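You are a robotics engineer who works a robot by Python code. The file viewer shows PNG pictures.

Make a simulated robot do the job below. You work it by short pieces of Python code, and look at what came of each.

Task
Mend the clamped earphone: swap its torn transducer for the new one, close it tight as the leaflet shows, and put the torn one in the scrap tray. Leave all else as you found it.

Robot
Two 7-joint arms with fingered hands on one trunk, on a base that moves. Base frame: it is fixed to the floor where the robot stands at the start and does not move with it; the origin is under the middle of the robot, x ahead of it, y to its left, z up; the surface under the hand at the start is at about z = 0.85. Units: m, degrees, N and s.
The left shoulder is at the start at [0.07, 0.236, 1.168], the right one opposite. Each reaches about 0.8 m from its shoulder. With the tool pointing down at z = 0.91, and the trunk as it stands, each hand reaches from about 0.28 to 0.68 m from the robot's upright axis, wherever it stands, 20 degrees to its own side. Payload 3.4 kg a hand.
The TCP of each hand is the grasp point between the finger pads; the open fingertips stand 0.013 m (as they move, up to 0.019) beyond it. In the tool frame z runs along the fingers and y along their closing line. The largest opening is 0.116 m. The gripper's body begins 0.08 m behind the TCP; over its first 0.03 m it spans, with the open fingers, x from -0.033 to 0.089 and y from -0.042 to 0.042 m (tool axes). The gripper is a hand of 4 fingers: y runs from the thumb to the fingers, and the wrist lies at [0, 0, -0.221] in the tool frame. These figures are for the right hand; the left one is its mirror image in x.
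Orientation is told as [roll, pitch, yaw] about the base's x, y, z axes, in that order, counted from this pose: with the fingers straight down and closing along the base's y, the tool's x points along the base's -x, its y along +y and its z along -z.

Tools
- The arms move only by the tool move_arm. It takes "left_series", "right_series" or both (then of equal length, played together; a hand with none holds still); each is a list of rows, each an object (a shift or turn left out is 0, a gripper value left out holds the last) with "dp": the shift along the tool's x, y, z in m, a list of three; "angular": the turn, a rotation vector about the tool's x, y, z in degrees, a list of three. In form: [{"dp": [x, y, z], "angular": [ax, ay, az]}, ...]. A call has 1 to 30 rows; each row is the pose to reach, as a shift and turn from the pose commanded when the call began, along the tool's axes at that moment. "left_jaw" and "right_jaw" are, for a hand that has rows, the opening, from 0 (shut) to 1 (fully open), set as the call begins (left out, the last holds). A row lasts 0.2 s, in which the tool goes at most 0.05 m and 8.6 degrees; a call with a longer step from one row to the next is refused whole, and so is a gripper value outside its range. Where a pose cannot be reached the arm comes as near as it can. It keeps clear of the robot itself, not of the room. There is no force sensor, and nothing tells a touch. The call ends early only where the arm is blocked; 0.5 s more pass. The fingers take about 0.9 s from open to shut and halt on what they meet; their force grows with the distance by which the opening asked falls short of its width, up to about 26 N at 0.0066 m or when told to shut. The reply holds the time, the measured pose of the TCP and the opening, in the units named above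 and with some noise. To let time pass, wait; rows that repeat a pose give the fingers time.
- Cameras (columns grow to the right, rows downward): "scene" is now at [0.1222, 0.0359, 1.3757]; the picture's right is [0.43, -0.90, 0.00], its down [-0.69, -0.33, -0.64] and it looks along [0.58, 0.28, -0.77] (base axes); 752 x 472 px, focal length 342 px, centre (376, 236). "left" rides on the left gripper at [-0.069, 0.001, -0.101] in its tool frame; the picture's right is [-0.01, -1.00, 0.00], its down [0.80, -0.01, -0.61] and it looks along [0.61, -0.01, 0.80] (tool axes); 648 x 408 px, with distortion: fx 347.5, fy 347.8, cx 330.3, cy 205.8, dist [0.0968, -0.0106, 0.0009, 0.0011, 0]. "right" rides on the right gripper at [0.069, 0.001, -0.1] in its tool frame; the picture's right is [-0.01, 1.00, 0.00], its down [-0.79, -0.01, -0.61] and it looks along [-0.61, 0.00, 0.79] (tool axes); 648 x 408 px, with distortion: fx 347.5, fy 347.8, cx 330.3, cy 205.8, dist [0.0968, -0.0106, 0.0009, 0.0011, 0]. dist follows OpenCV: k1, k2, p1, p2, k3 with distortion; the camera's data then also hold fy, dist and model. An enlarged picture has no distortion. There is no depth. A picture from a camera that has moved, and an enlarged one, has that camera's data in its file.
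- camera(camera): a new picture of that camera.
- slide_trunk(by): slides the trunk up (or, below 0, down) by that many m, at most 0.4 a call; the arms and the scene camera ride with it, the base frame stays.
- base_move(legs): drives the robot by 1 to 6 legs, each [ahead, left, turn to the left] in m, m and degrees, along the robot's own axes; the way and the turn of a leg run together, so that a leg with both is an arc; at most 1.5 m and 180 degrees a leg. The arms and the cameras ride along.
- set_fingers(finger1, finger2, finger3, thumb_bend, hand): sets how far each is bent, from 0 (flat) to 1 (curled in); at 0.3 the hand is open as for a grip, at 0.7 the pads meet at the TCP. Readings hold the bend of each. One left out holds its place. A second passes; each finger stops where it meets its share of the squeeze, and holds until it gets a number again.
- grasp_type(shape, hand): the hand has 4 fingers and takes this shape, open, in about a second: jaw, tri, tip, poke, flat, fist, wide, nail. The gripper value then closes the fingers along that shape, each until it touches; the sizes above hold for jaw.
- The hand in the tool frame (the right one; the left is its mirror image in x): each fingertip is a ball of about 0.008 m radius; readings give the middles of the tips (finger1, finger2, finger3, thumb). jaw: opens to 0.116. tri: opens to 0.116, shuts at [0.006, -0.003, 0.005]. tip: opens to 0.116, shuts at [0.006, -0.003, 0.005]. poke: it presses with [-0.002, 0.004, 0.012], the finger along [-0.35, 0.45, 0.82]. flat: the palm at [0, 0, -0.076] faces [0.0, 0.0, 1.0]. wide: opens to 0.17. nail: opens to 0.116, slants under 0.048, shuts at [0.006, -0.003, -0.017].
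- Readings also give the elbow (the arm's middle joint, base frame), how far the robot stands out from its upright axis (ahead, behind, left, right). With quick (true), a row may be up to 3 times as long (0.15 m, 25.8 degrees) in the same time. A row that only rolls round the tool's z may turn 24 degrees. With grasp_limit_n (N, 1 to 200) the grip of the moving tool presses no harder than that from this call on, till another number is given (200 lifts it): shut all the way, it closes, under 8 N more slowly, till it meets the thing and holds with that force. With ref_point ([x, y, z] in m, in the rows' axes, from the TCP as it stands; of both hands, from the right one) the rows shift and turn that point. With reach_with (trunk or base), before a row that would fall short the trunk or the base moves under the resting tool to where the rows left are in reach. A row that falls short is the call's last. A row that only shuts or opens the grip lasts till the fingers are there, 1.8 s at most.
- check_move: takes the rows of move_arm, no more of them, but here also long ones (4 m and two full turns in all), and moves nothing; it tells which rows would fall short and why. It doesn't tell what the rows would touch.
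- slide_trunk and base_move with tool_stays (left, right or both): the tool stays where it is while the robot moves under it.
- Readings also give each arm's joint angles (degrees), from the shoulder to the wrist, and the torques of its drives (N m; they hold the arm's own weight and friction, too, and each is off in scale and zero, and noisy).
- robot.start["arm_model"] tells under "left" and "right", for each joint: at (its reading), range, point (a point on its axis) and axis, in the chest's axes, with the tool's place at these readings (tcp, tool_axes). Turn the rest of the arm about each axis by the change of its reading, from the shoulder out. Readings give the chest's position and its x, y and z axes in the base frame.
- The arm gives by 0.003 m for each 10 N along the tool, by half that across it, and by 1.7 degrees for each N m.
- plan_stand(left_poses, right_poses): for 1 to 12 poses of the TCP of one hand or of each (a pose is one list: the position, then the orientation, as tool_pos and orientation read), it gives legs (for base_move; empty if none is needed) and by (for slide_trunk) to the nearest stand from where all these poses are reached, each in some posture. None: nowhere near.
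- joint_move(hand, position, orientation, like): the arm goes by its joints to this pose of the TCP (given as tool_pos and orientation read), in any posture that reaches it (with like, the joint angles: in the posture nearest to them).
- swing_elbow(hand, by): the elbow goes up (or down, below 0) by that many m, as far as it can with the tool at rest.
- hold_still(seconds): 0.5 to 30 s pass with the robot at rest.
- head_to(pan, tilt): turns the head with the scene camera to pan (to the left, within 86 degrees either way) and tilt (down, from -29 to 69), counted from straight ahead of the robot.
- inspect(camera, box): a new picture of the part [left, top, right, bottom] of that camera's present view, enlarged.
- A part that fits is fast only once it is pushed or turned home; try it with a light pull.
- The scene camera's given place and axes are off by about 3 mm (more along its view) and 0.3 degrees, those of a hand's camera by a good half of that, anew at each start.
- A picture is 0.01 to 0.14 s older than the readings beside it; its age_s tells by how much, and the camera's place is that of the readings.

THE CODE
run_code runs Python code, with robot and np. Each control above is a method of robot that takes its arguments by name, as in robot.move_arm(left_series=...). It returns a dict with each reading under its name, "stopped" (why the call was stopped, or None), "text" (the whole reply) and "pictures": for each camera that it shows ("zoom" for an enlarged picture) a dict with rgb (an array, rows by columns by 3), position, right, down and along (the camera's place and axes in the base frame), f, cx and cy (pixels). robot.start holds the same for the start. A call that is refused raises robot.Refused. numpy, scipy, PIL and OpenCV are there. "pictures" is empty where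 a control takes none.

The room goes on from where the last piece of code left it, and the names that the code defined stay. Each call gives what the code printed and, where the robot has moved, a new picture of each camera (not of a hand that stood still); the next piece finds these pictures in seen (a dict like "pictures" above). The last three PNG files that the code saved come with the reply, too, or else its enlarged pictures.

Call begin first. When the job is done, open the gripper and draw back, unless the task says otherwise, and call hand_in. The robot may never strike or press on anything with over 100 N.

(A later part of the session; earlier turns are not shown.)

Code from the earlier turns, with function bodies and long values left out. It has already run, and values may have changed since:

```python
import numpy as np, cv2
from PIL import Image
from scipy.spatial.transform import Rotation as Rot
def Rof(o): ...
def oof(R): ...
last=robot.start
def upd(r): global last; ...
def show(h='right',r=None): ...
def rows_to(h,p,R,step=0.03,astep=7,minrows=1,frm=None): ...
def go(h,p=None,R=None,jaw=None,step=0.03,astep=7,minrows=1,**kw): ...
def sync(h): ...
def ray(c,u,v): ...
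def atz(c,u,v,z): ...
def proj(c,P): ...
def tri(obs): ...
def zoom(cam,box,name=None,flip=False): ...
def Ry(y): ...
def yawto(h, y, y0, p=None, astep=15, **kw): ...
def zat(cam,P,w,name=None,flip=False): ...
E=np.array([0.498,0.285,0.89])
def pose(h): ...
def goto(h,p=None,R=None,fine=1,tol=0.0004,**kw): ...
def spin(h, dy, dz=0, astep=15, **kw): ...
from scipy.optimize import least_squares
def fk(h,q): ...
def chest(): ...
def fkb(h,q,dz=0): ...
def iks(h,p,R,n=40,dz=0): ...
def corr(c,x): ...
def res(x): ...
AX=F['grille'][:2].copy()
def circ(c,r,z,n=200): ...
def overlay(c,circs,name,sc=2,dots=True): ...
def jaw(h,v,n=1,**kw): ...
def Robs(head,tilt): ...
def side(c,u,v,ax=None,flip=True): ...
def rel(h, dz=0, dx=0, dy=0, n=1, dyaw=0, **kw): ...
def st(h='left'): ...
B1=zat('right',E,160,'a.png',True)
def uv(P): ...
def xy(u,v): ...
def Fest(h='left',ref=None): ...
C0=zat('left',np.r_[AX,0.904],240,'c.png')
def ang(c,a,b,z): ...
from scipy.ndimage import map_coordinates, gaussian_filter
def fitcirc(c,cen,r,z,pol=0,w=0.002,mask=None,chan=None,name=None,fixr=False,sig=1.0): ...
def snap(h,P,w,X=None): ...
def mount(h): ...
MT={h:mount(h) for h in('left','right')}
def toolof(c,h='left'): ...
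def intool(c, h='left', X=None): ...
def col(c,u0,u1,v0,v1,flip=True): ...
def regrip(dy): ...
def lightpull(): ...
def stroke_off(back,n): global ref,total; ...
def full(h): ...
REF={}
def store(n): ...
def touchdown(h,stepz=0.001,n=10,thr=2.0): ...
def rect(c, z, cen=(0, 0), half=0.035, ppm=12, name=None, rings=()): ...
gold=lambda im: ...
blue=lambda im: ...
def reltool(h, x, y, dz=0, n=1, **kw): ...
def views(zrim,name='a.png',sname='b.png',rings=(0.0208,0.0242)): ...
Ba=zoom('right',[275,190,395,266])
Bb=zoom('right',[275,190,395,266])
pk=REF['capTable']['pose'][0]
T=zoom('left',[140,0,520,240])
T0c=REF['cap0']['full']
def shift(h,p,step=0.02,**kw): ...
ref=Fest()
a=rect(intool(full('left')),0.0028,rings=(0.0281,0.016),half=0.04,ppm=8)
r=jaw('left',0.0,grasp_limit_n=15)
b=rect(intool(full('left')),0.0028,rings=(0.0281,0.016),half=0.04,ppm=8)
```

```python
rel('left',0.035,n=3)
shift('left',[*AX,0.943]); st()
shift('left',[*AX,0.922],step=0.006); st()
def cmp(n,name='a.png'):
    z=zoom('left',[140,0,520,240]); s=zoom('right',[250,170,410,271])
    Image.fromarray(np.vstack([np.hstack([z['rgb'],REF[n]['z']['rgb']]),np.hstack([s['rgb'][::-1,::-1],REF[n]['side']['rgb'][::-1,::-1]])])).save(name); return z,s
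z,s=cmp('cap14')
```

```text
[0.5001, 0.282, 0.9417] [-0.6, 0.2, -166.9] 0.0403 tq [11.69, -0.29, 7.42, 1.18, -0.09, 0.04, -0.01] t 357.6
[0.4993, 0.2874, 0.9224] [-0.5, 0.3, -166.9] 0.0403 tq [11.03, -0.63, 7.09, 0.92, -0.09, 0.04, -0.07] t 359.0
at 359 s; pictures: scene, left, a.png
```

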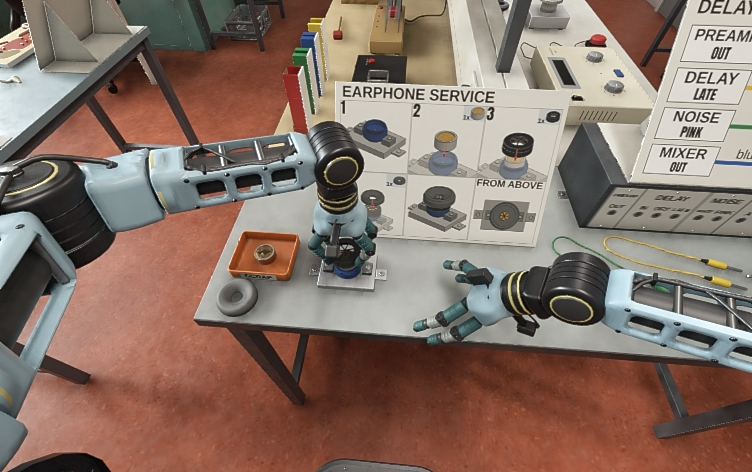

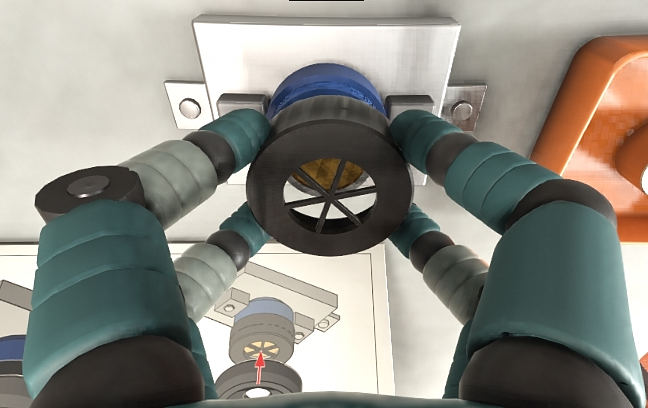

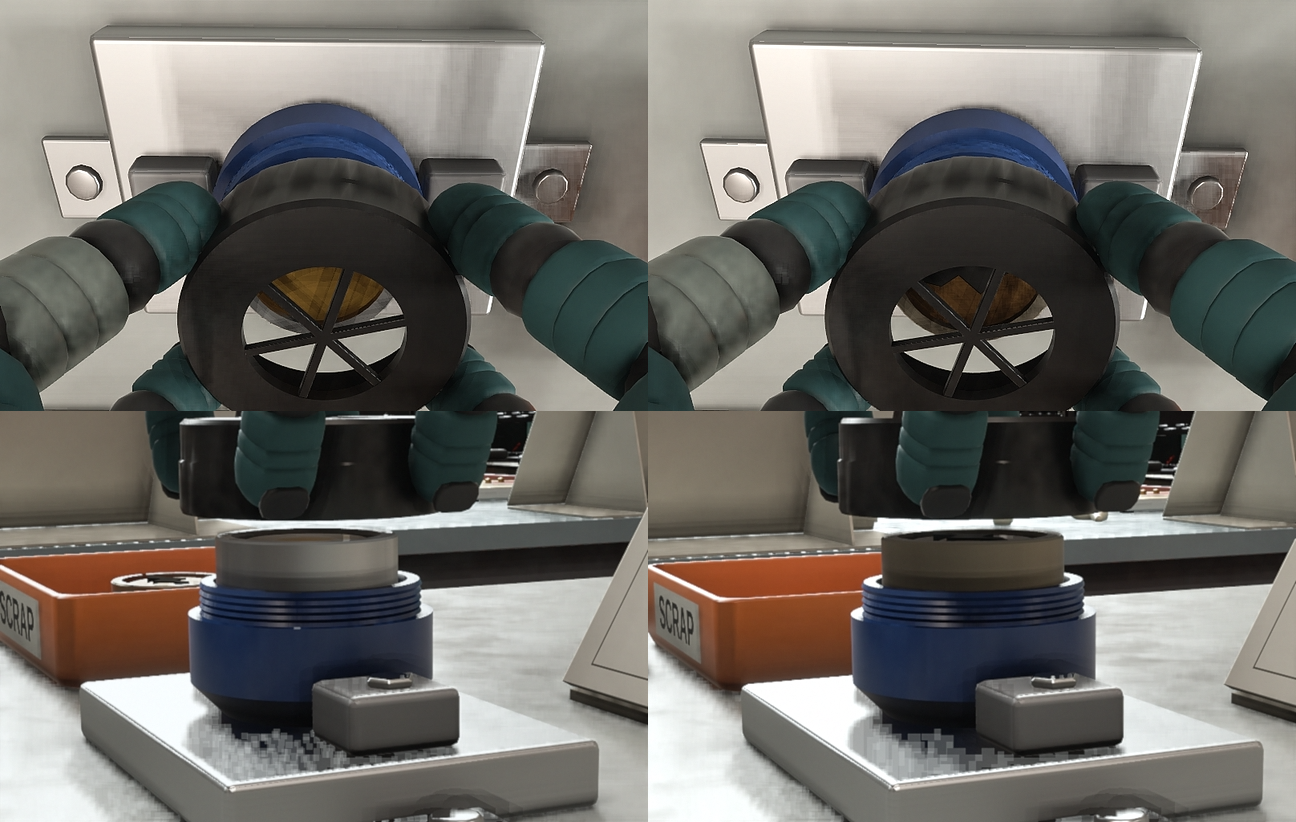

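```python
def W(u,v,z): return np.r_[AX+xy(u,v),z]
MOD={'FL':W(-0.0392,-0.054,0.8635),'FR':W(-0.0392,0.054,0.8635),'BL':W(0.0392,-0.054,0.8635),'BR':W(0.0392,0.054,0.8635),'tL':W(0,-0.0663,0.857),'tR':W(0,0.0663,0.857)}
def edgefit(c,p0,Rr,name=None):
    # fit the tool pose to the plate's and the tabs' straight edges
    g=gaussian_filter(c['rgb'].astype(float).mean(2),0.8)
    def cam(x):
        R=Rot.from_rotvec(x[3:],degrees=True).as_matrix()@Rr;d=dict(c);d['position']=p0+x[:3]/1000+R@MT['left'][0];d['right'],d['down'],d['along']=(R@MT['left'][1]).T;return d,R
    return cam
def pnp(c,pts,p0):
    cam=edgefit(c,p0,Ry(-167.1))
    f=lambda x:np.concatenate([proj(cam(x)[0],MOD[k])[0]-pts[k] for k in pts])
    s=least_squares(f,np.zeros(6));R=cam(s.x)[1]
    print('pos',(p0+s.x[:3]/1000).round(4),'ori',oof(R).round(2),'res',s.fun.round(1));return p0+s.x[:3]/1000,R
zn=zoom('left',[150,0,500,220],'a.png')
Image.fromarray(np.vstack([cv2.resize(z['rgb'][:340],None,fx=2,fy=2,interpolation=cv2.INTER_CUBIC)])).save('a.png')
Image.fromarray(np.vstack([cv2.resize(REF['cap14']['z']['rgb'][:340],None,fx=2,fy=2,interpolation=cv2.INTER_CUBIC)])).save('b.png')
```

```text
at 359 s; pictures: a.png, b.png
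```

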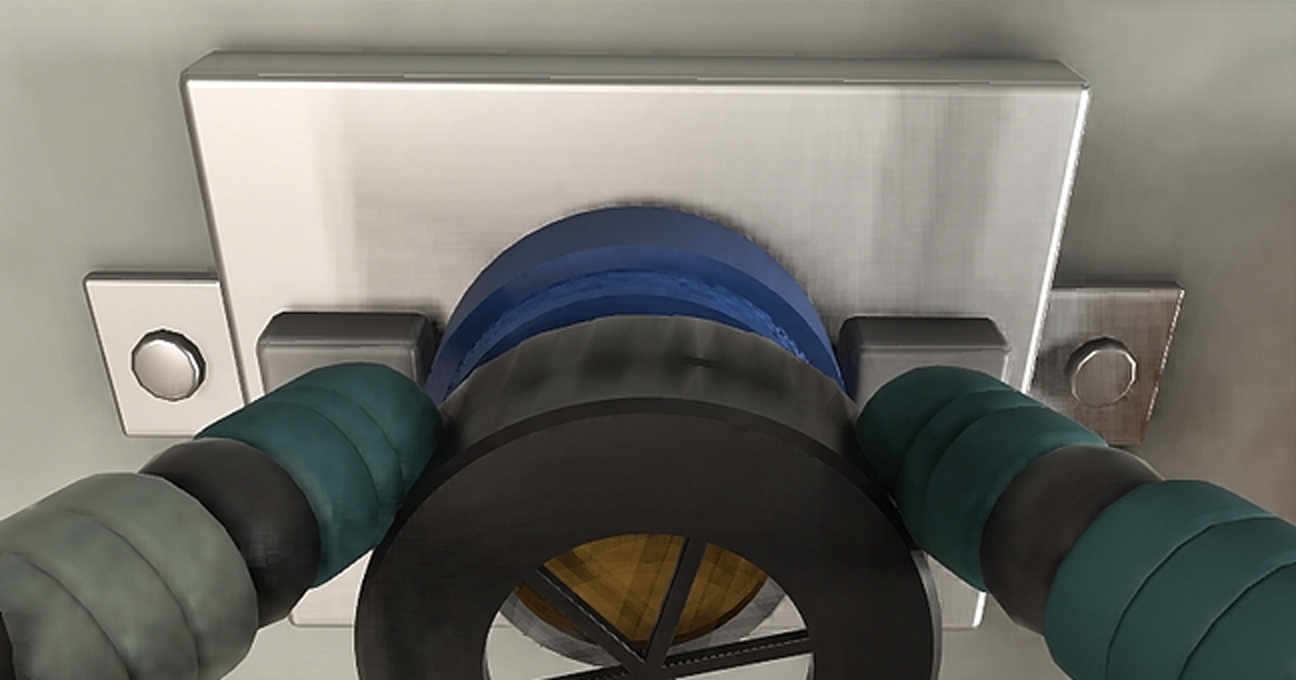

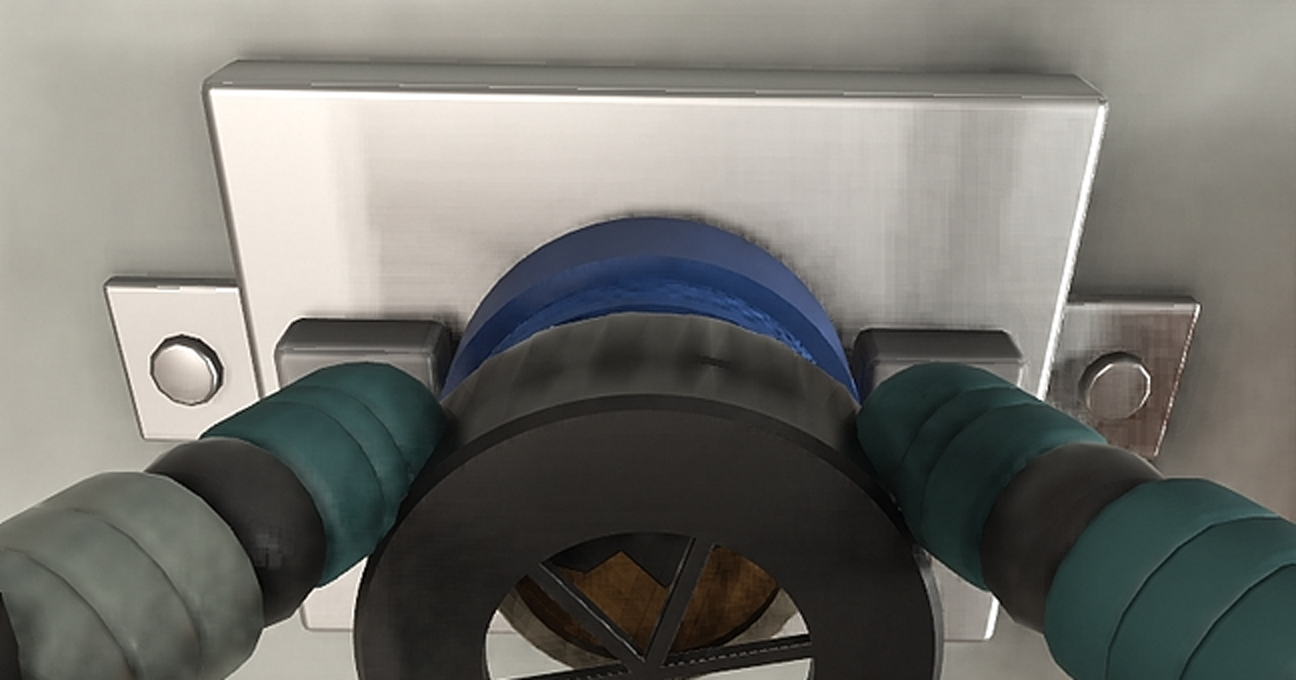

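```python
now={k:np.array(v)/2 for k,v in dict(FL=(182,78),FR=(1090,85),BL=(290,627),BR=(979,629),tL=(166,370),tR=(1104,377)).items()}
old={k:np.array(v)/2 for k,v in dict(FL=(204,85),FR=(1108,101),BL=(303,631),BR=(992,641),tL=(184,376),tR=(1119,391)).items()}
pn,Rn=pnp(z,now,np.r_[AX,0.922]); po,Ro=pnp(REF['cap14']['z'],old,np.r_[AX,0.922])
print(REF['cap14']['pose'][0],oof(REF['cap14']['pose'][1]),AX)
print(Rot.from_matrix(Rn.T@Ro).as_rotvec(degrees=True),Rn.T@(po-pn))
```

```text
pos [0.4993 0.2875 0.9221] ori [-5.2000e-01  6.0000e-02 -1.6708e+02] res [-1.1 -1.1  0.9 -0.5  1.1  0.2 -0.7  0.6  1.3  0.8 -1.5  0.3]
pos [0.4987 0.286  0.9217] ori [   0.2    -0.24 -166.79] res [-0.9 -0.6  1.1 -0.8  1.2  0.5 -1.1  0.7  1.2  0.3 -1.4  0.3]
[0.4985 0.2863 0.9216] [   0.4    0.  -166.8] [0.49891785 0.2854324 ]
[-0.71991127 -0.2997941  -0.28889682] [-0.0008949   0.00135909  0.00039011]
at 359 s; pictures: none, as the robot has not moved
```

```python
r=upd(robot.move_arm(left_series=[{'dp':(Rn.T@np.array([-0.0004,-0.0019,0])).tolist(),'angular':[-0.35,-0.1,0]}])); st()
rel('left',-0.0085,n=4); st()
z,s=cmp('cap6')
```

```text
[0.4975, 0.2864, 0.9234] [0.0, 0.2, -166.8] 0.0403 tq [11.04, 0.69, 7.52, 1.28, 0.0, 0.05, -0.01] t 359.4
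[0.4978, 0.2857, 0.9136] [0.0, 0.2, -166.8] 0.0403 tq [11.02, 0.09, 6.91, 1.14, -0.07, 0.03, -0.04] t 360.6
at 361 s; pictures: scene, left, a.png
```

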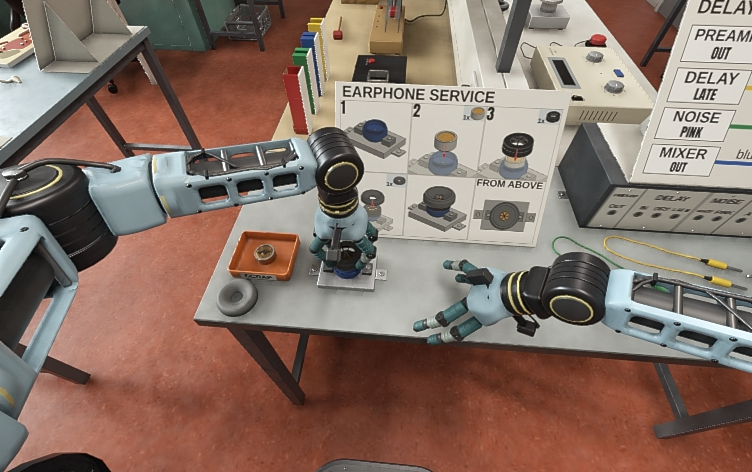

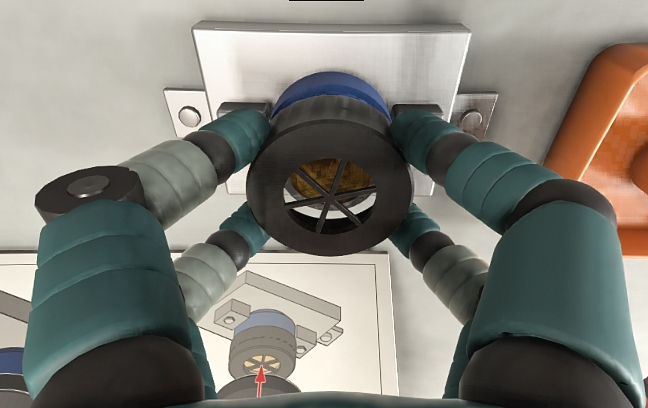

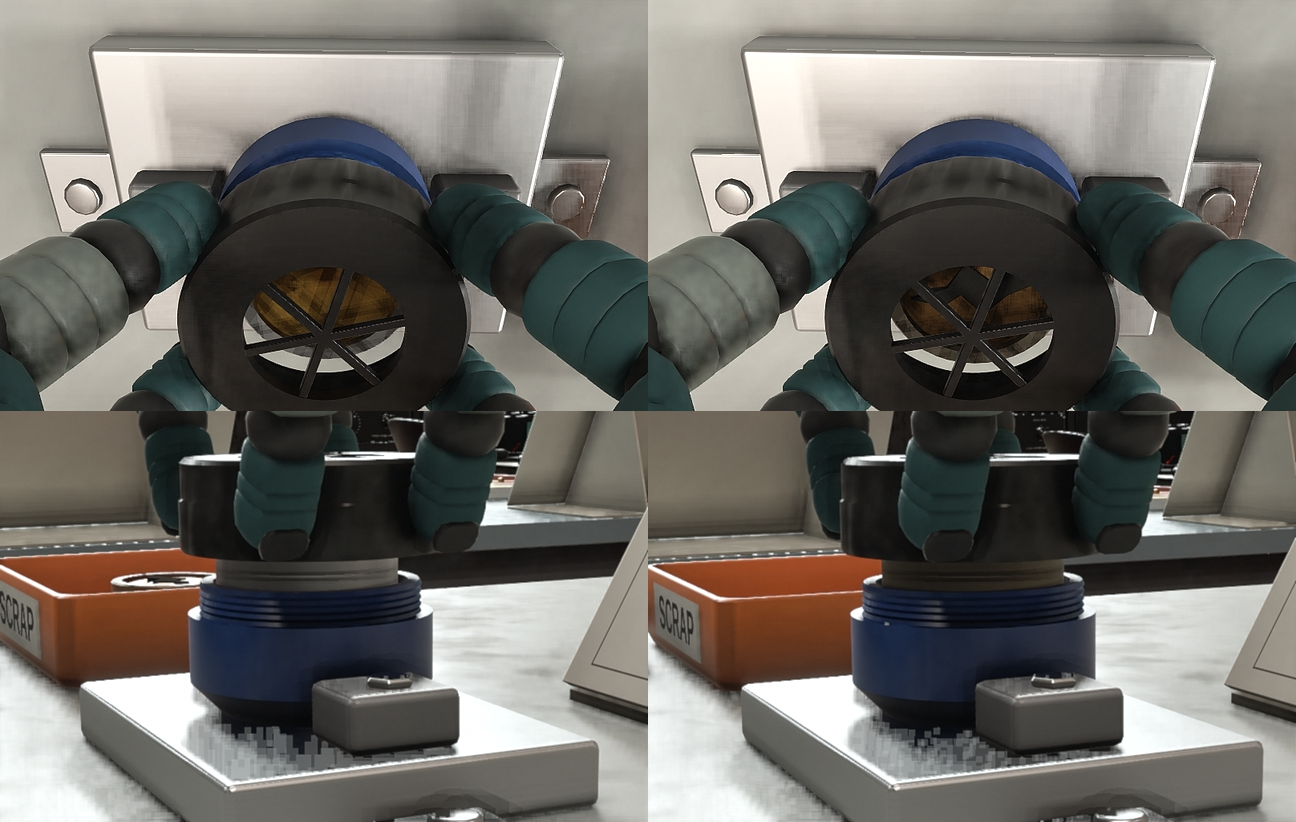

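```python
ref=Fest()
for i in range(11):
    rel('left',-0.0012,n=1); f=Fest(ref=ref); print(last['left_tool_pos'],f)
    if f[2]<-2.5: break
z,s=cmp('cap0')
```

```text
[0.4978, 0.2856, 0.9134] [ 0.2 -0.5 -0.2]
[0.4984, 0.2861, 0.9122] [0.1 0.4 0.2]
[0.499, 0.2848, 0.9098] [-0.2 -0.1  1. ]
[0.499, 0.285, 0.9094] [0.1 0.3 0.1]
[0.4979, 0.2845, 0.907] [-0.2  0.2  1. ]
[0.498, 0.2845, 0.9072] [0.2 0.5 0.1]
[0.498, 0.2855, 0.9064] [ 0.5 -0.2 -0.1]
[0.498, 0.2851, 0.9061] [ 0.9 -1.  -0.2]
[0.4987, 0.2853, 0.9039] [ 1.4 -0.3  0.3]
[0.4987, 0.2853, 0.9036] [ 2.4 -1.3 -4.6]
at 366 s; pictures: scene, left, a.png
```

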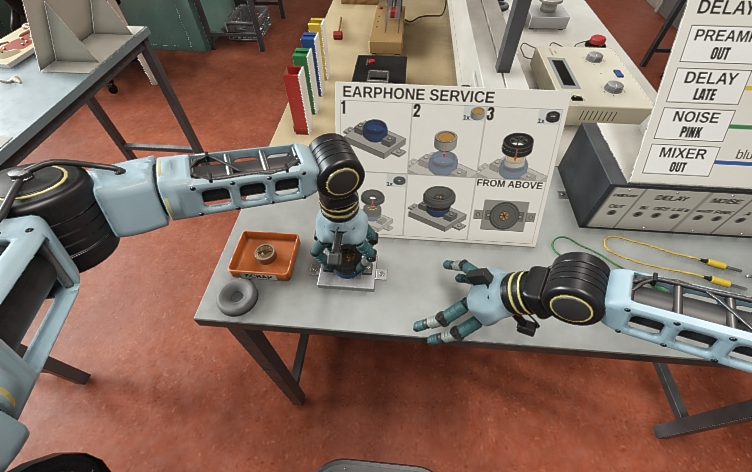

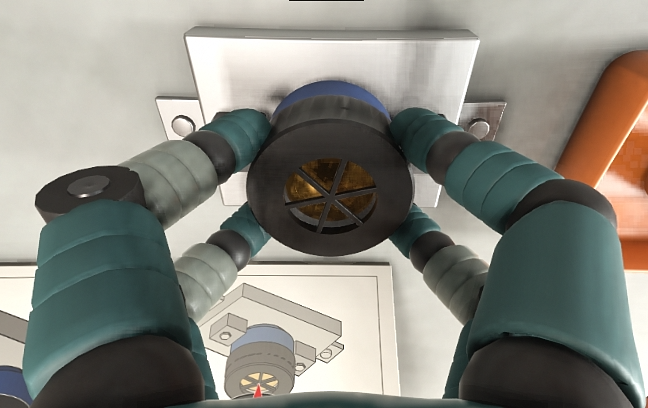

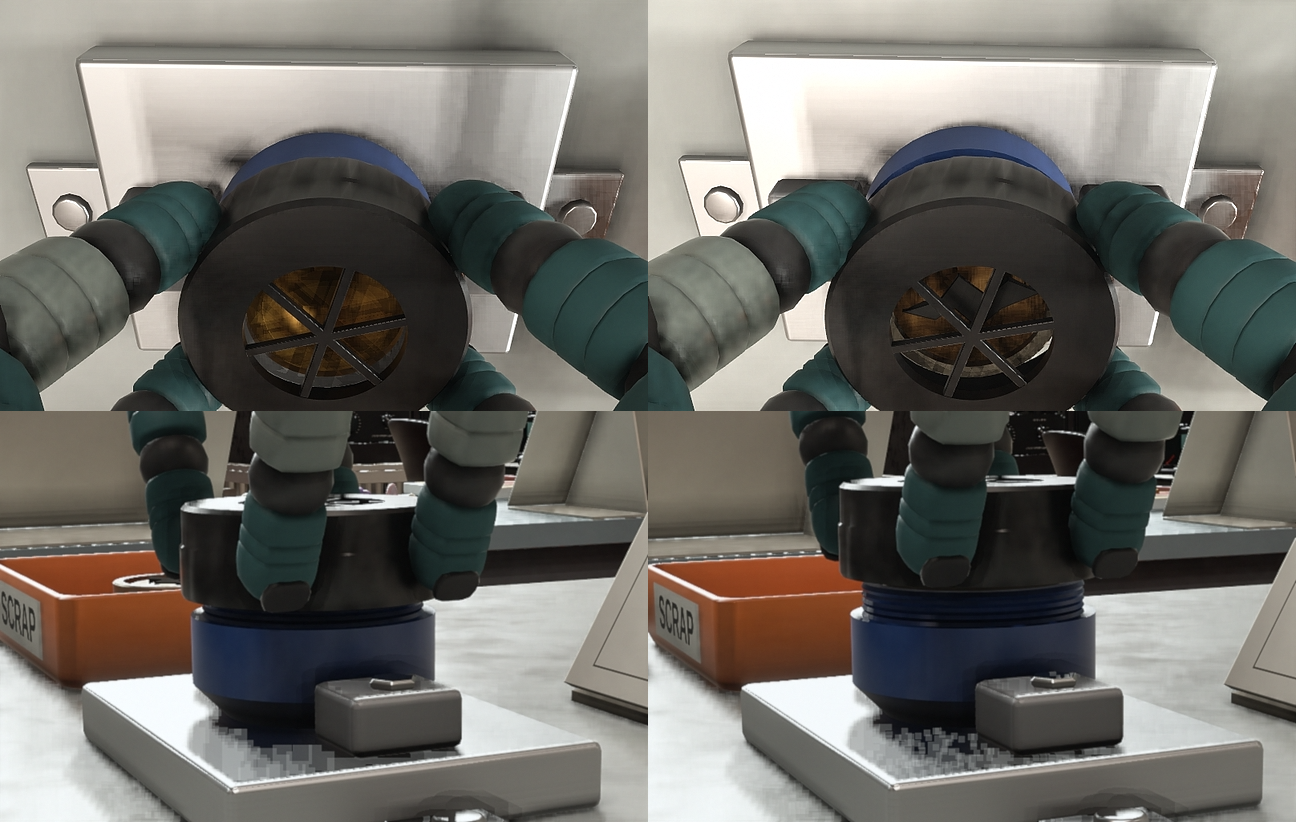

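```python
tin=0
def turn_in(n,d=30,astep=6):
    global tin
    for i in range(n):
        spin('left',-d,dz=-0.0015*d/360,astep=astep); tin+=d; f=Fest(ref=ref)
        print(tin,last['left_tool_pos'],last['left_orientation'],f,'t7',last['left_joint torques'][6],'q7',last['left_joint angles'][6])
turn_in(4)
s1=zoom('right',[275,190,395,266])
rel('left',0.0015,n=2); print('pull',last['left_tool_pos'],Fest(ref=ref))
rel('left',0.0012,n=2); print('pull',last['left_tool_pos'],Fest(ref=ref))
s2=zoom('right',[275,190,395,266])
Image.fromarray(np.hstack([s1['rgb'][::-1,::-1],s2['rgb'][::-1,::-1]])).save('b.png')
```

```text
30 [0.4989, 0.2856, 0.9035] [0.0, 0.2, 163.1] [ 2.6 -1.3 -2.3] t7 -0.09 q7 -56.7
60 [0.4993, 0.2862, 0.9048] [-0.1, 0.3, 133.2] [ 1.  -1.7 -4.7] t7 -0.09 q7 -86.5
90 [0.4997, 0.2863, 0.9047] [-0.1, 0.3, 103.3] [ 0.9 -1.6 -2.3] t7 -0.1 q7 -116.5
120 [0.499, 0.286, 0.9043] [-0.2, 0.1, 73.2] [-1.  -2.3 -4.6] t7 -0.1 q7 -146.5
pull [0.499, 0.2861, 0.9044] [-1.6 -1.8 -0.7]
pull [0.4989, 0.2861, 0.9046] [-2.9 -0.3  1.8]
at 373 s; pictures: scene, left, b.png
```

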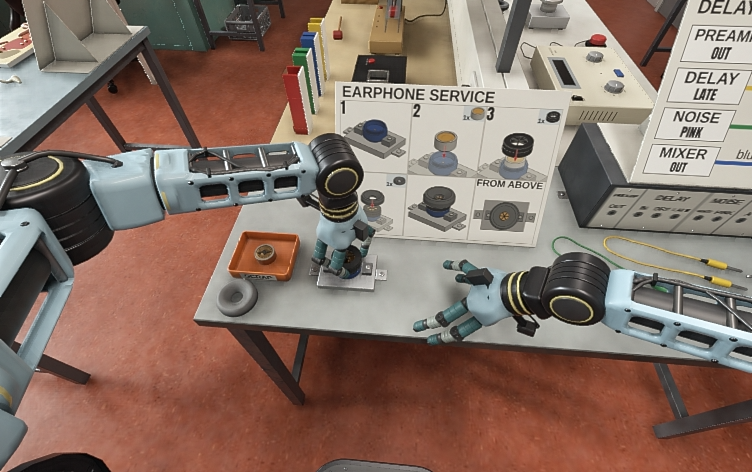

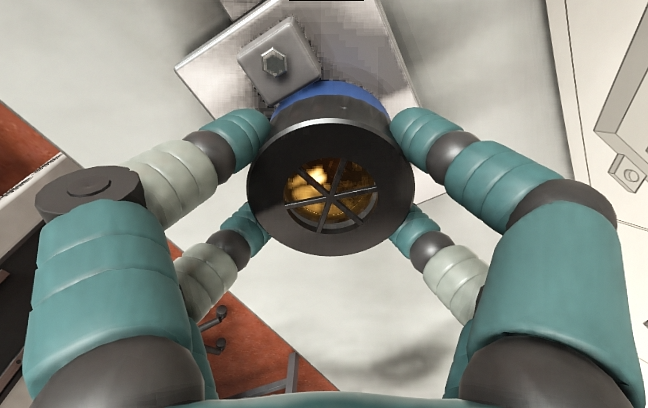

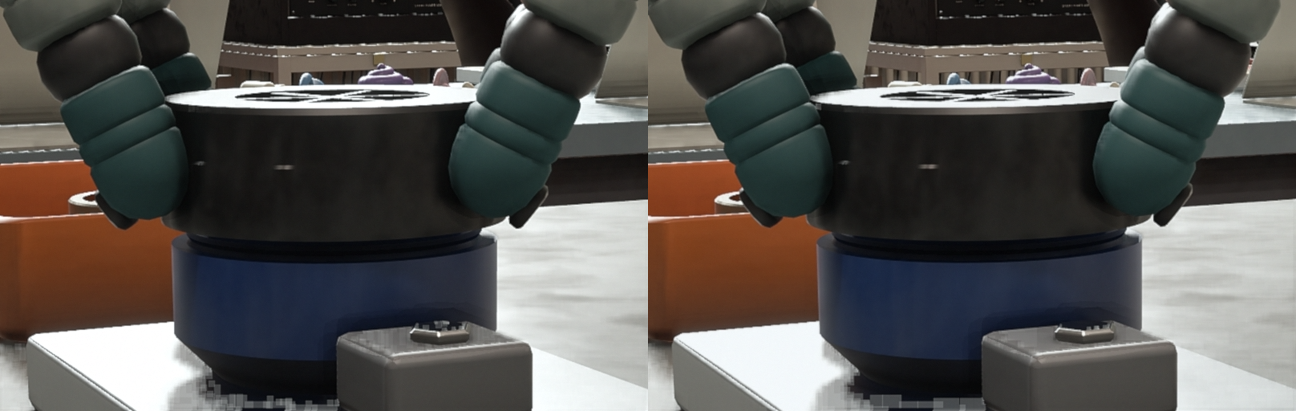

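```python
rel('left',0.0012,n=2); f=Fest(ref=ref); print('pull',last['left_tool_pos'],f)
rel('left',-0.002,n=2); print(last['left_tool_pos'],Fest(ref=ref))
def regrip_in(back,N=26):
    global ref
    jaw('left',0.55,n=2); spin('left',back); ref=Fest()
    jaw('left',0.0,grasp_limit_n=N); st(); print(Fest(ref=ref))
if f[2]>3.5:
    for k in range(2):
        regrip_in(240); turn_in(4,60,astep=7.5)
s2=zoom('right',[275,190,395,266],'b.png',True)
```

```text
pull [0.4989, 0.2861, 0.9047] [-3.  -1.1  3.9]
[0.4989, 0.2861, 0.9046] [-1.7 -2.4  0.7]
[0.4989, 0.2846, 0.9035] [0.1, 0.2, -47.1] 0.0406 tq [12.7, 0.89, 8.31, 1.79, -0.02, -0.05, -0.04] t 381.3
[-0.   1.2  3.7]
180 [0.4992, 0.2849, 0.9034] [0.1, 0.1, -106.8] [0.7 2.1 4.6] t7 -0.11 q7 33.0
240 [0.4993, 0.2849, 0.903] [0.1, 0.1, -166.6] [0.1 1.9 1.7] t7 -0.1 q7 -26.8
300 [0.4993, 0.2847, 0.9029] [0.3, 0.0, 133.1] [0.1 1.9 4.4] t7 -0.05 q7 -86.9
360 [0.4991, 0.2846, 0.9026] [0.0, 0.1, 73.0] [1.3 2.6 4.3] t7 -0.05 q7 -146.3
[0.4991, 0.2857, 0.9031] [0.1, 0.1, -46.7] 0.0401 tq [12.5, 0.56, 8.28, 1.16, -0.36, 0.08, -0.03] t 397.8
[1.3 1.  2.7]
420 [0.4991, 0.2856, 0.9029] [0.2, 0.1, -106.8] [-0.1  1.3  2.1] t7 -0.11 q7 32.9
480 [0.4991, 0.2855, 0.9026] [0.2, -0.1, -166.8] [-0.2  1.5  1.9] t7 -0.11 q7 -26.7
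540 [0.4987, 0.2856, 0.903] [0.1, -0.1, 133.2] [0.  1.8 2.2] t7 -0.09 q7 -86.5
600 [0.4986, 0.2858, 0.9028] [0.2, -0.1, 73.0] [-0.   1.7 -0.6] t7 -0.04 q7 -146.5
at 408 s; pictures: scene, b.png
```

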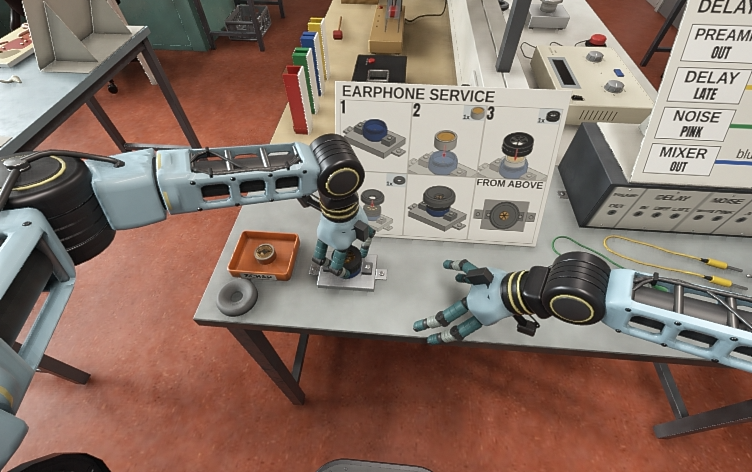

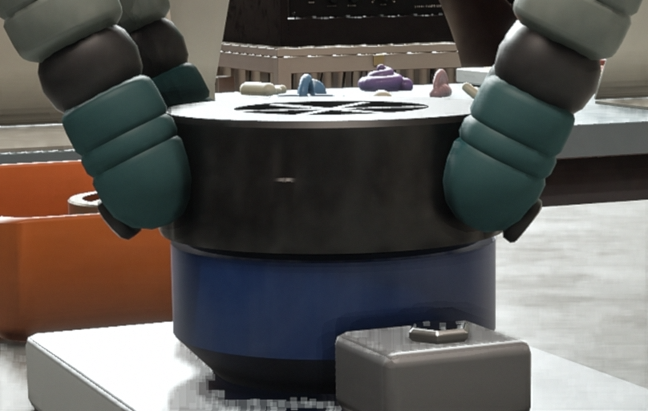

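```python
jaw('left',0.55,n=2); rel('left',-0.001)
regrip_in(240); turn_in(4,60,astep=7.5)
regrip_in(240); turn_in(4,45,astep=7.5)
s2=zoom('right',[275,190,395,266],'b.png',True)
```

```text
[0.5001, 0.286, 0.8996] [0.1, 0.3, -47.1] 0.0408 tq [12.38, 0.17, 7.96, 1.3, -0.32, 0.06, -0.03] t 415.8
[1.1 0.2 2.2]
660 [0.4992, 0.2856, 0.899] [0.2, 0.3, -106.7] [-0.  -1.8  7.1] t7 -0.06 q7 33.2
720 [0.4991, 0.2865, 0.8998] [0.2, 0.1, -167.0] [-1.7 -2.  10.7] t7 -0.11 q7 -26.9
780 [0.4996, 0.2853, 0.9004] [0.1, 0.2, 132.9] [-0.8  0.8  6.5] t7 -0.11 q7 -86.8
840 [0.4987, 0.2837, 0.8991] [0.2, 0.1, 73.0] [ 4.1  3.1 10.8] t7 -0.04 q7 -146.5
[0.4985, 0.2849, 0.8988] [0.1, 0.3, -47.1] 0.0403 tq [12.27, 1.36, 7.82, 1.46, -0.2, -0.02, -0.02] t 432.9
[0.3 1.7 2.3]
885 [0.4984, 0.285, 0.8987] [0.3, 0.2, -91.6] [-0.8  2.   6.9] t7 -0.06 q7 48.3
930 [0.4985, 0.2852, 0.8985] [0.2, 0.2, -137.1] [0.2 2.  5.5] t7 -0.11 q7 3.0
975 [0.4986, 0.2852, 0.8984] [-0.1, 0.0, 178.2] [0.2 2.6 5. ] t7 -0.12 q7 -41.7
1020 [0.4987, 0.2852, 0.8984] [-0.3, 0.0, 132.9] [0.4 2.1 4.8] t7 -0.08 q7 -86.6
at 441 s; pictures: scene, left, b.png
```

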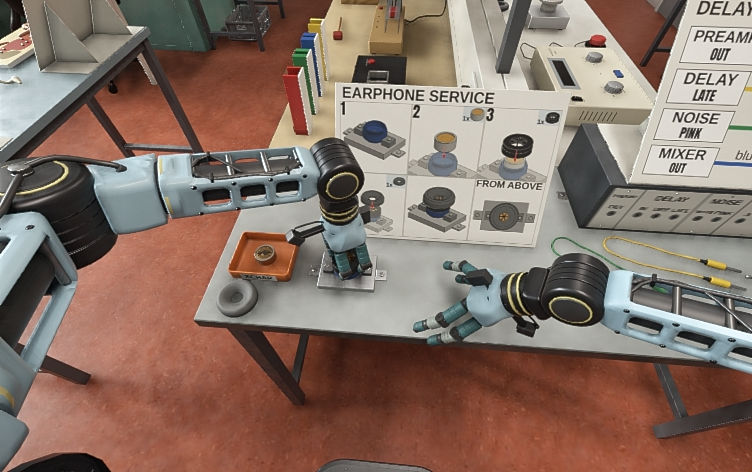

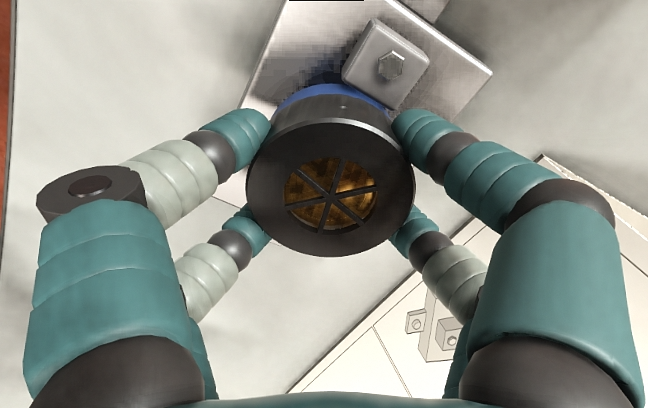

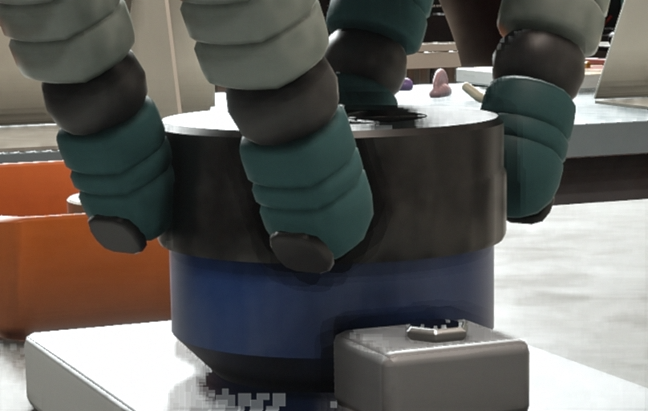

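```python
jaw('left',0.55,n=2); rel('left',-0.0003)
regrip_in(120)
k0=zoom('left',[230,110,430,270])
for i in range(16):
    turn_in(1,6 if tin>=1044 else 12,astep=3)
    if last['left_joint torques'][6]<-0.3: break
k1=zoom('left',[230,110,430,270])
Image.fromarray(np.hstack([k0['rgb'],k1['rgb']])).save('a.png')
```

```text
[0.4987, 0.2853, 0.9001] [-0.2, 0.1, -107.2] 0.0402 tq [11.77, 0.6, 7.75, 1.57, -0.06, 0.14, -0.01] t 447.6
[ 0.1 -0.3  2.1]
1032 [0.499, 0.2853, 0.9001] [-0.1, 0.1, -118.9] [ 0.4 -2.1  5.4] t7 -0.09 q7 20.9
1044 [0.4992, 0.2853, 0.9001] [-0.1, 0.2, -131.0] [ 0.5 -1.7  5.5] t7 -0.11 q7 8.9
1050 [0.4992, 0.2854, 0.9] [0.0, 0.2, -136.7] [-2.4 -0.6  2.9] t7 -0.12 q7 3.4
1056 [0.4999, 0.2866, 0.8987] [-0.1, 0.3, -142.8] [-3.  -2.   2.5] t7 -0.11 q7 -2.5
1062 [0.5, 0.2865, 0.8987] [-0.1, 0.4, -148.5] [-2.7 -2.3  2.7] t7 -0.13 q7 -8.2
1068 [0.5001, 0.2865, 0.8987] [0.0, 0.2, -154.4] [-2.6 -2.2  2.8] t7 -0.13 q7 -14.2
1074 [0.5002, 0.2864, 0.8987] [-0.1, -0.1, -160.6] [-2.4 -2.2  2.3] t7 -0.17 q7 -20.6
1080 [0.5003, 0.2864, 0.8987] [0.0, 0.2, -166.7] [-2.4 -2.   2.4] t7 -0.19 q7 -26.4
1086 [0.5004, 0.2864, 0.8987] [-0.1, 0.2, -172.5] [-1.   0.4  2.6] t7 -0.21 q7 -32.5
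1092 [0.5004, 0.2863, 0.8987] [-0.1, 0.1, -178.6] [-3.2  0.3  1.7] t7 -0.25 q7 -38.5
1098 [0.4992, 0.2854, 0.8978] [-0.3, 0.0, 175.8] [-0.1 -1.8  2.1] t7 -0.27 q7 -44.2
1104 [0.4993, 0.2854, 0.8978] [-0.1, 0.0, 169.7] [-0.6  0.4  2. ] t7 -0.31 q7 -50.2
at 461 s; pictures: scene, left, a.png
```

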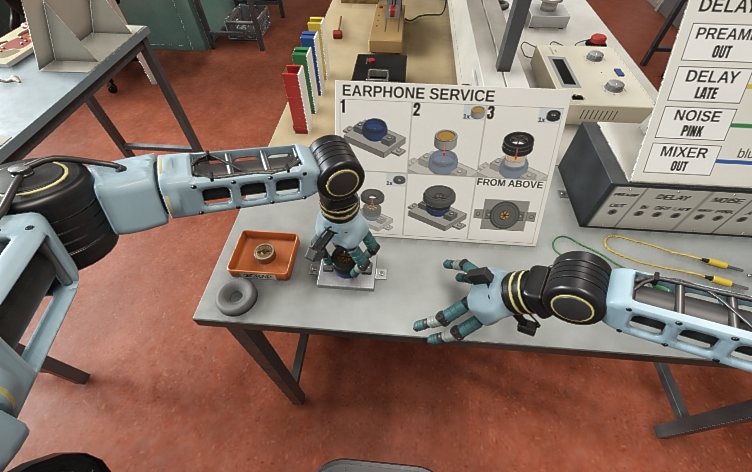

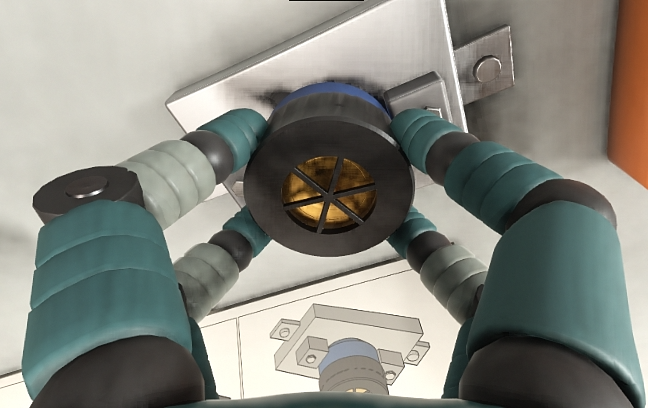

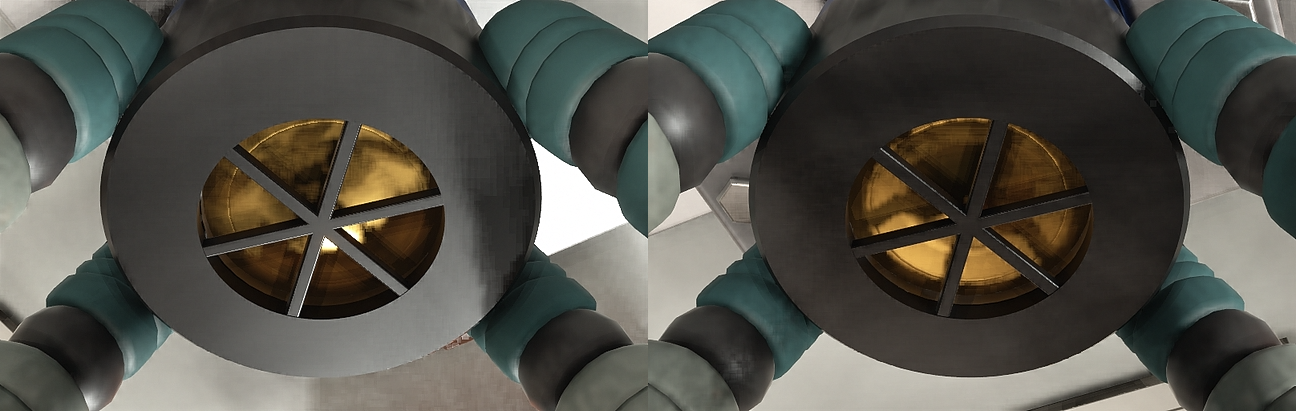

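```python
def spoke_angle(c,z,cen=(0,0)):
    # angle of the 6-spoke grille (mod 60) in the frame of camera c
    im=c['rgb'].astype(float);g=gaussian_filter((im[...,0]-im[...,2])/(im.sum(2)+30),0.7)
    best=None
    for dx in np.arange(-0.002,0.0021,0.00025):
      for dy in np.arange(-0.002,0.0021,0.00025):
        t=np.radians(np.arange(0,360,1.0));rs=np.linspace(0.003,0.012,10)
        P=np.stack([cen[0]+dx+np.outer(rs,np.cos(t)).ravel(),cen[1]+dy+np.outer(rs,np.sin(t)).ravel(),np.full(len(rs)*360,z)],1);q=proj(c,P)
        v=map_coordinates(g,[q[:,1],q[:,0]],order=1).reshape(len(rs),6,60).mean((0,1))
        v=gaussian_filter(v,2,mode='wrap')
        if best is None or v.min()<best[0]: best=(v.min(),int(v.argmin()),dx,dy)
    return best
jaw('left',0.55,n=3); st()
k2=zoom('left',[230,110,430,270])
spin('left',24); rel('left',0.06,n=4); st()
C1=zat('left',np.r_[AX,0.904],240)
Image.fromarray(np.vstack([np.hstack([k1['rgb'],k2['rgb']]),np.hstack([C0['rgb'],C1['rgb']])])).save('a.png')
B3=zat('right',E,160)
Image.fromarray(np.hstack([B1['rgb'][::-1,::-1],B3['rgb'][::-1,::-1]])).save('b.png')
print(spoke_angle(C0,0.9045,AX),spoke_angle(C1,0.9045,AX))
```

```text
[0.4991, 0.2858, 0.8982] [0.0, 0.0, 169.1] 0.063 tq [11.41, -0.12, 7.0, 1.07, -0.04, -0.02, -0.06] t 462.3
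[0.4984, 0.2867, 0.9608] [0.0, -0.1, -166.8] 0.063 tq [11.82, -0.58, 7.49, 0.66, 0.04, -0.08, -0.08] t 464.7
(np.float64(0.042271044944560514), 49, np.float64(0.0005), np.float64(0.0007499999999999998)) (np.float64(0.04591928838027926), 37, np.float64(0.0007499999999999998), np.float64(0.0005))
at 465 s; pictures: scene, left, a.png, b.png
```

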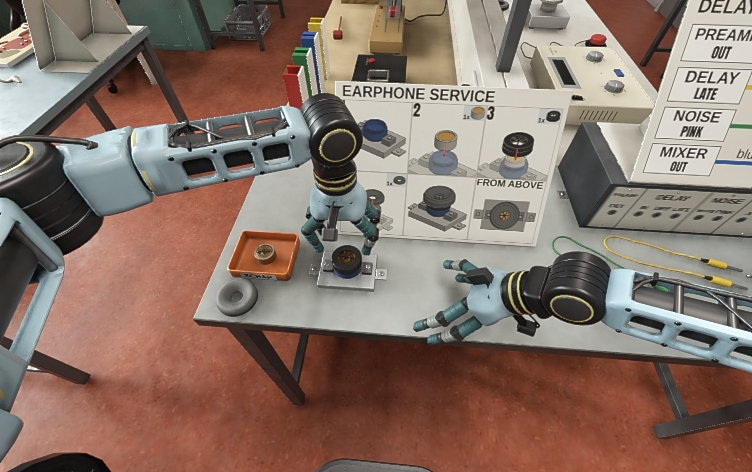

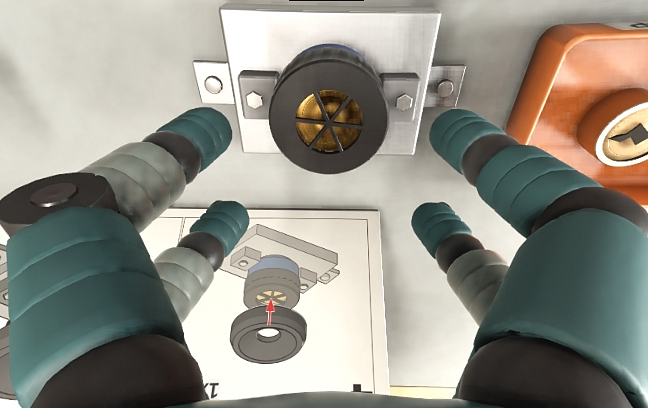

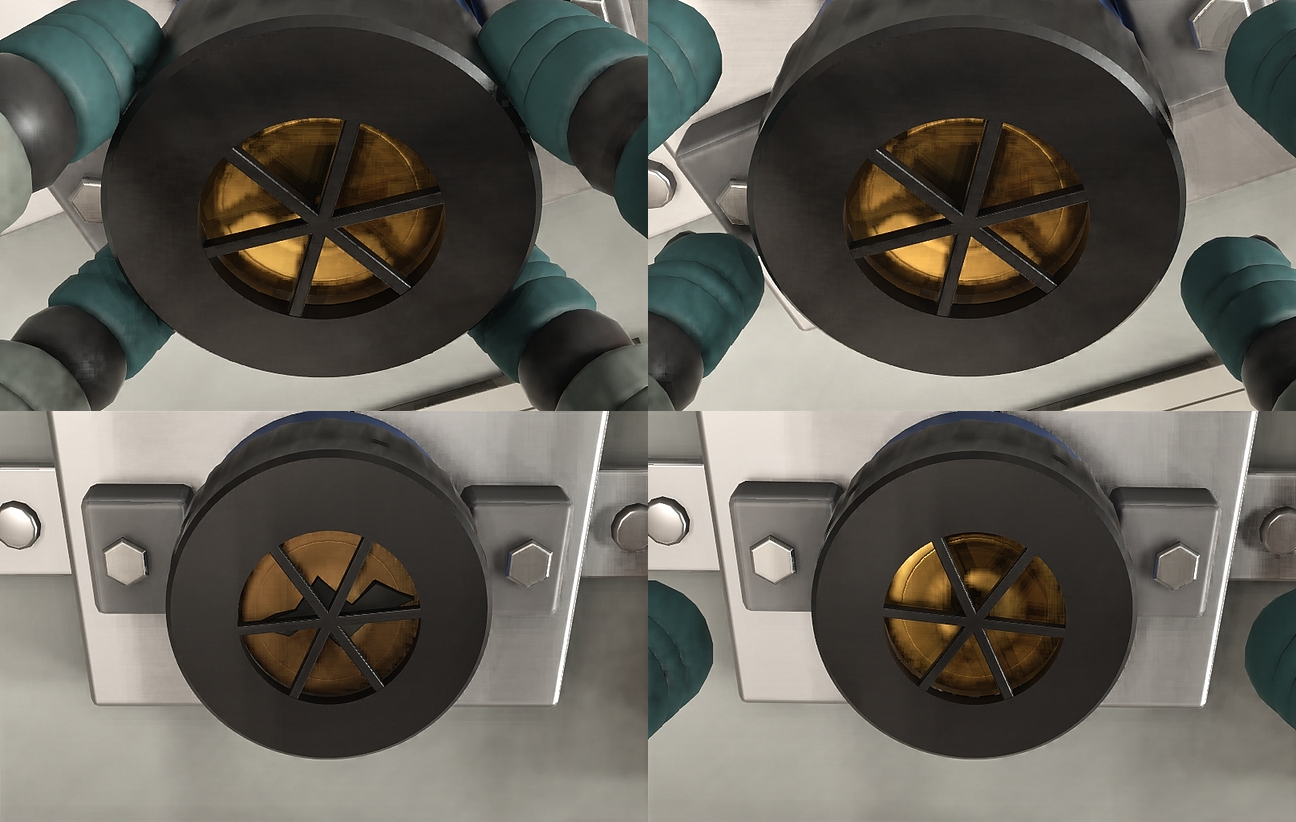

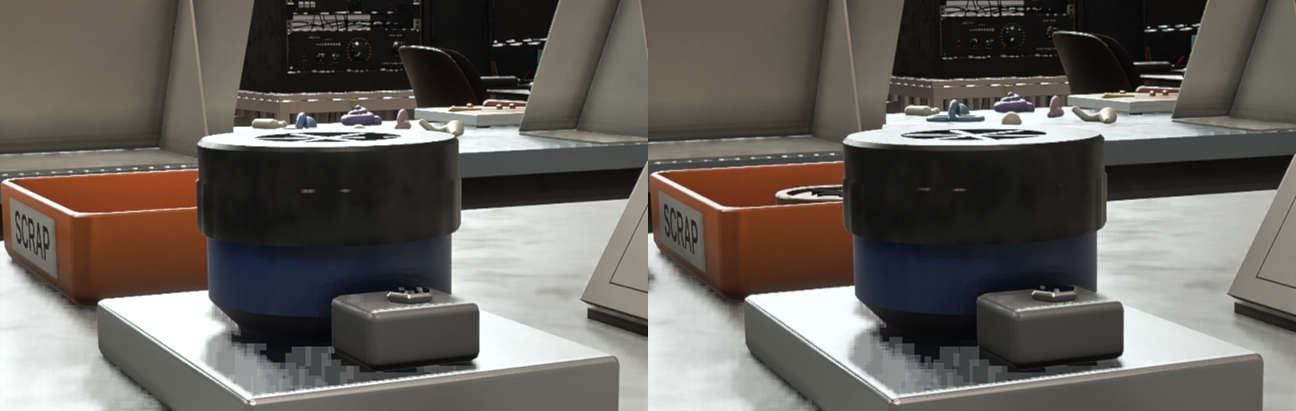

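```python
shift('left',[*AX,0.915],step=0.012); spin('left',30); shift('left',[*AX,0.8998],step=0.006); st()
ref=Fest(); jaw('left',0.0,grasp_limit_n=26); st()
for i in range(3):
    spin('left',3,astep=1.5); tin-=3; print(tin,last['left_orientation'],last['left_joint torques'][6],last['left_joint angles'][6])
k0=zoom('left',[230,110,430,270])
log=[]
for i in range(14):
    turn_in(1,3,astep=1.5); log.append(last['left_joint torques'][6])
    if log[-1]<-0.44: break
k1=zoom('left',[230,110,430,270])
Image.fromarray(np.hstack([k0['rgb'],k1['rgb']])).save('a.png')
```

```text
[0.4989, 0.2869, 0.9011] [-0.2, -0.2, -136.9] 0.063 tq [10.99, 0.75, 7.04, 1.33, -0.08, 0.06, -0.06] t 468.0
[0.4985, 0.2863, 0.9013] [-0.2, -0.2, -136.9] 0.041 tq [11.45, 0.96, 7.14, 1.55, 0.03, -0.18, -0.07] t 469.6
1101 [0.0, 0.1, -134.5] 0.2 5.4
1098 [0.0, 0.0, -131.4] 0.16 8.4
1095 [-0.1, 0.0, -128.7] 0.16 11.2
1098 [0.4983, 0.2862, 0.9013] [-0.1, 0.0, -130.6] [ 0.2 -2.4  2.3] t7 -0.25 q7 9.1
1101 [0.4984, 0.2862, 0.9013] [-0.1, -0.1, -133.2] [ 0.3 -2.   2.5] t7 -0.3 q7 6.5
1104 [0.4985, 0.2862, 0.9013] [-0.1, -0.1, -136.3] [ 0.4 -2.4  2.4] t7 -0.3 q7 3.4
1107 [0.4985, 0.2862, 0.9013] [-0.1, -0.1, -139.2] [-1.9 -2.4  2.3] t7 -0.33 q7 0.8
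1110 [0.4986, 0.2862, 0.9013] [-0.1, -0.2, -142.2] [-2.2 -2.8  1.9] t7 -0.38 q7 -2.2
1113 [0.4988, 0.2862, 0.9014] [-0.1, -0.1, -145.3] [-0.1 -2.5  1.8] t7 -0.36 q7 -5.5
1116 [0.4989, 0.2863, 0.9014] [-0.2, -0.2, -148.3] [-0.5  0.   2.1] t7 -0.4 q7 -8.6
1119 [0.499, 0.2862, 0.9014] [-0.1, 0.0, -151.2] [ 0.  -1.8  2.1] t7 -0.41 q7 -11.3
1122 [0.5003, 0.2858, 0.9004] [-0.2, -0.2, -154.0] [-0.3  0.6  2.1] t7 -0.44 q7 -14.2
1125 [0.5002, 0.2856, 0.9004] [-0.2, -0.2, -156.7] [-2.  -2.1  2. ] t7 -0.46 q7 -16.9
at 482 s; pictures: scene, left, a.png
```

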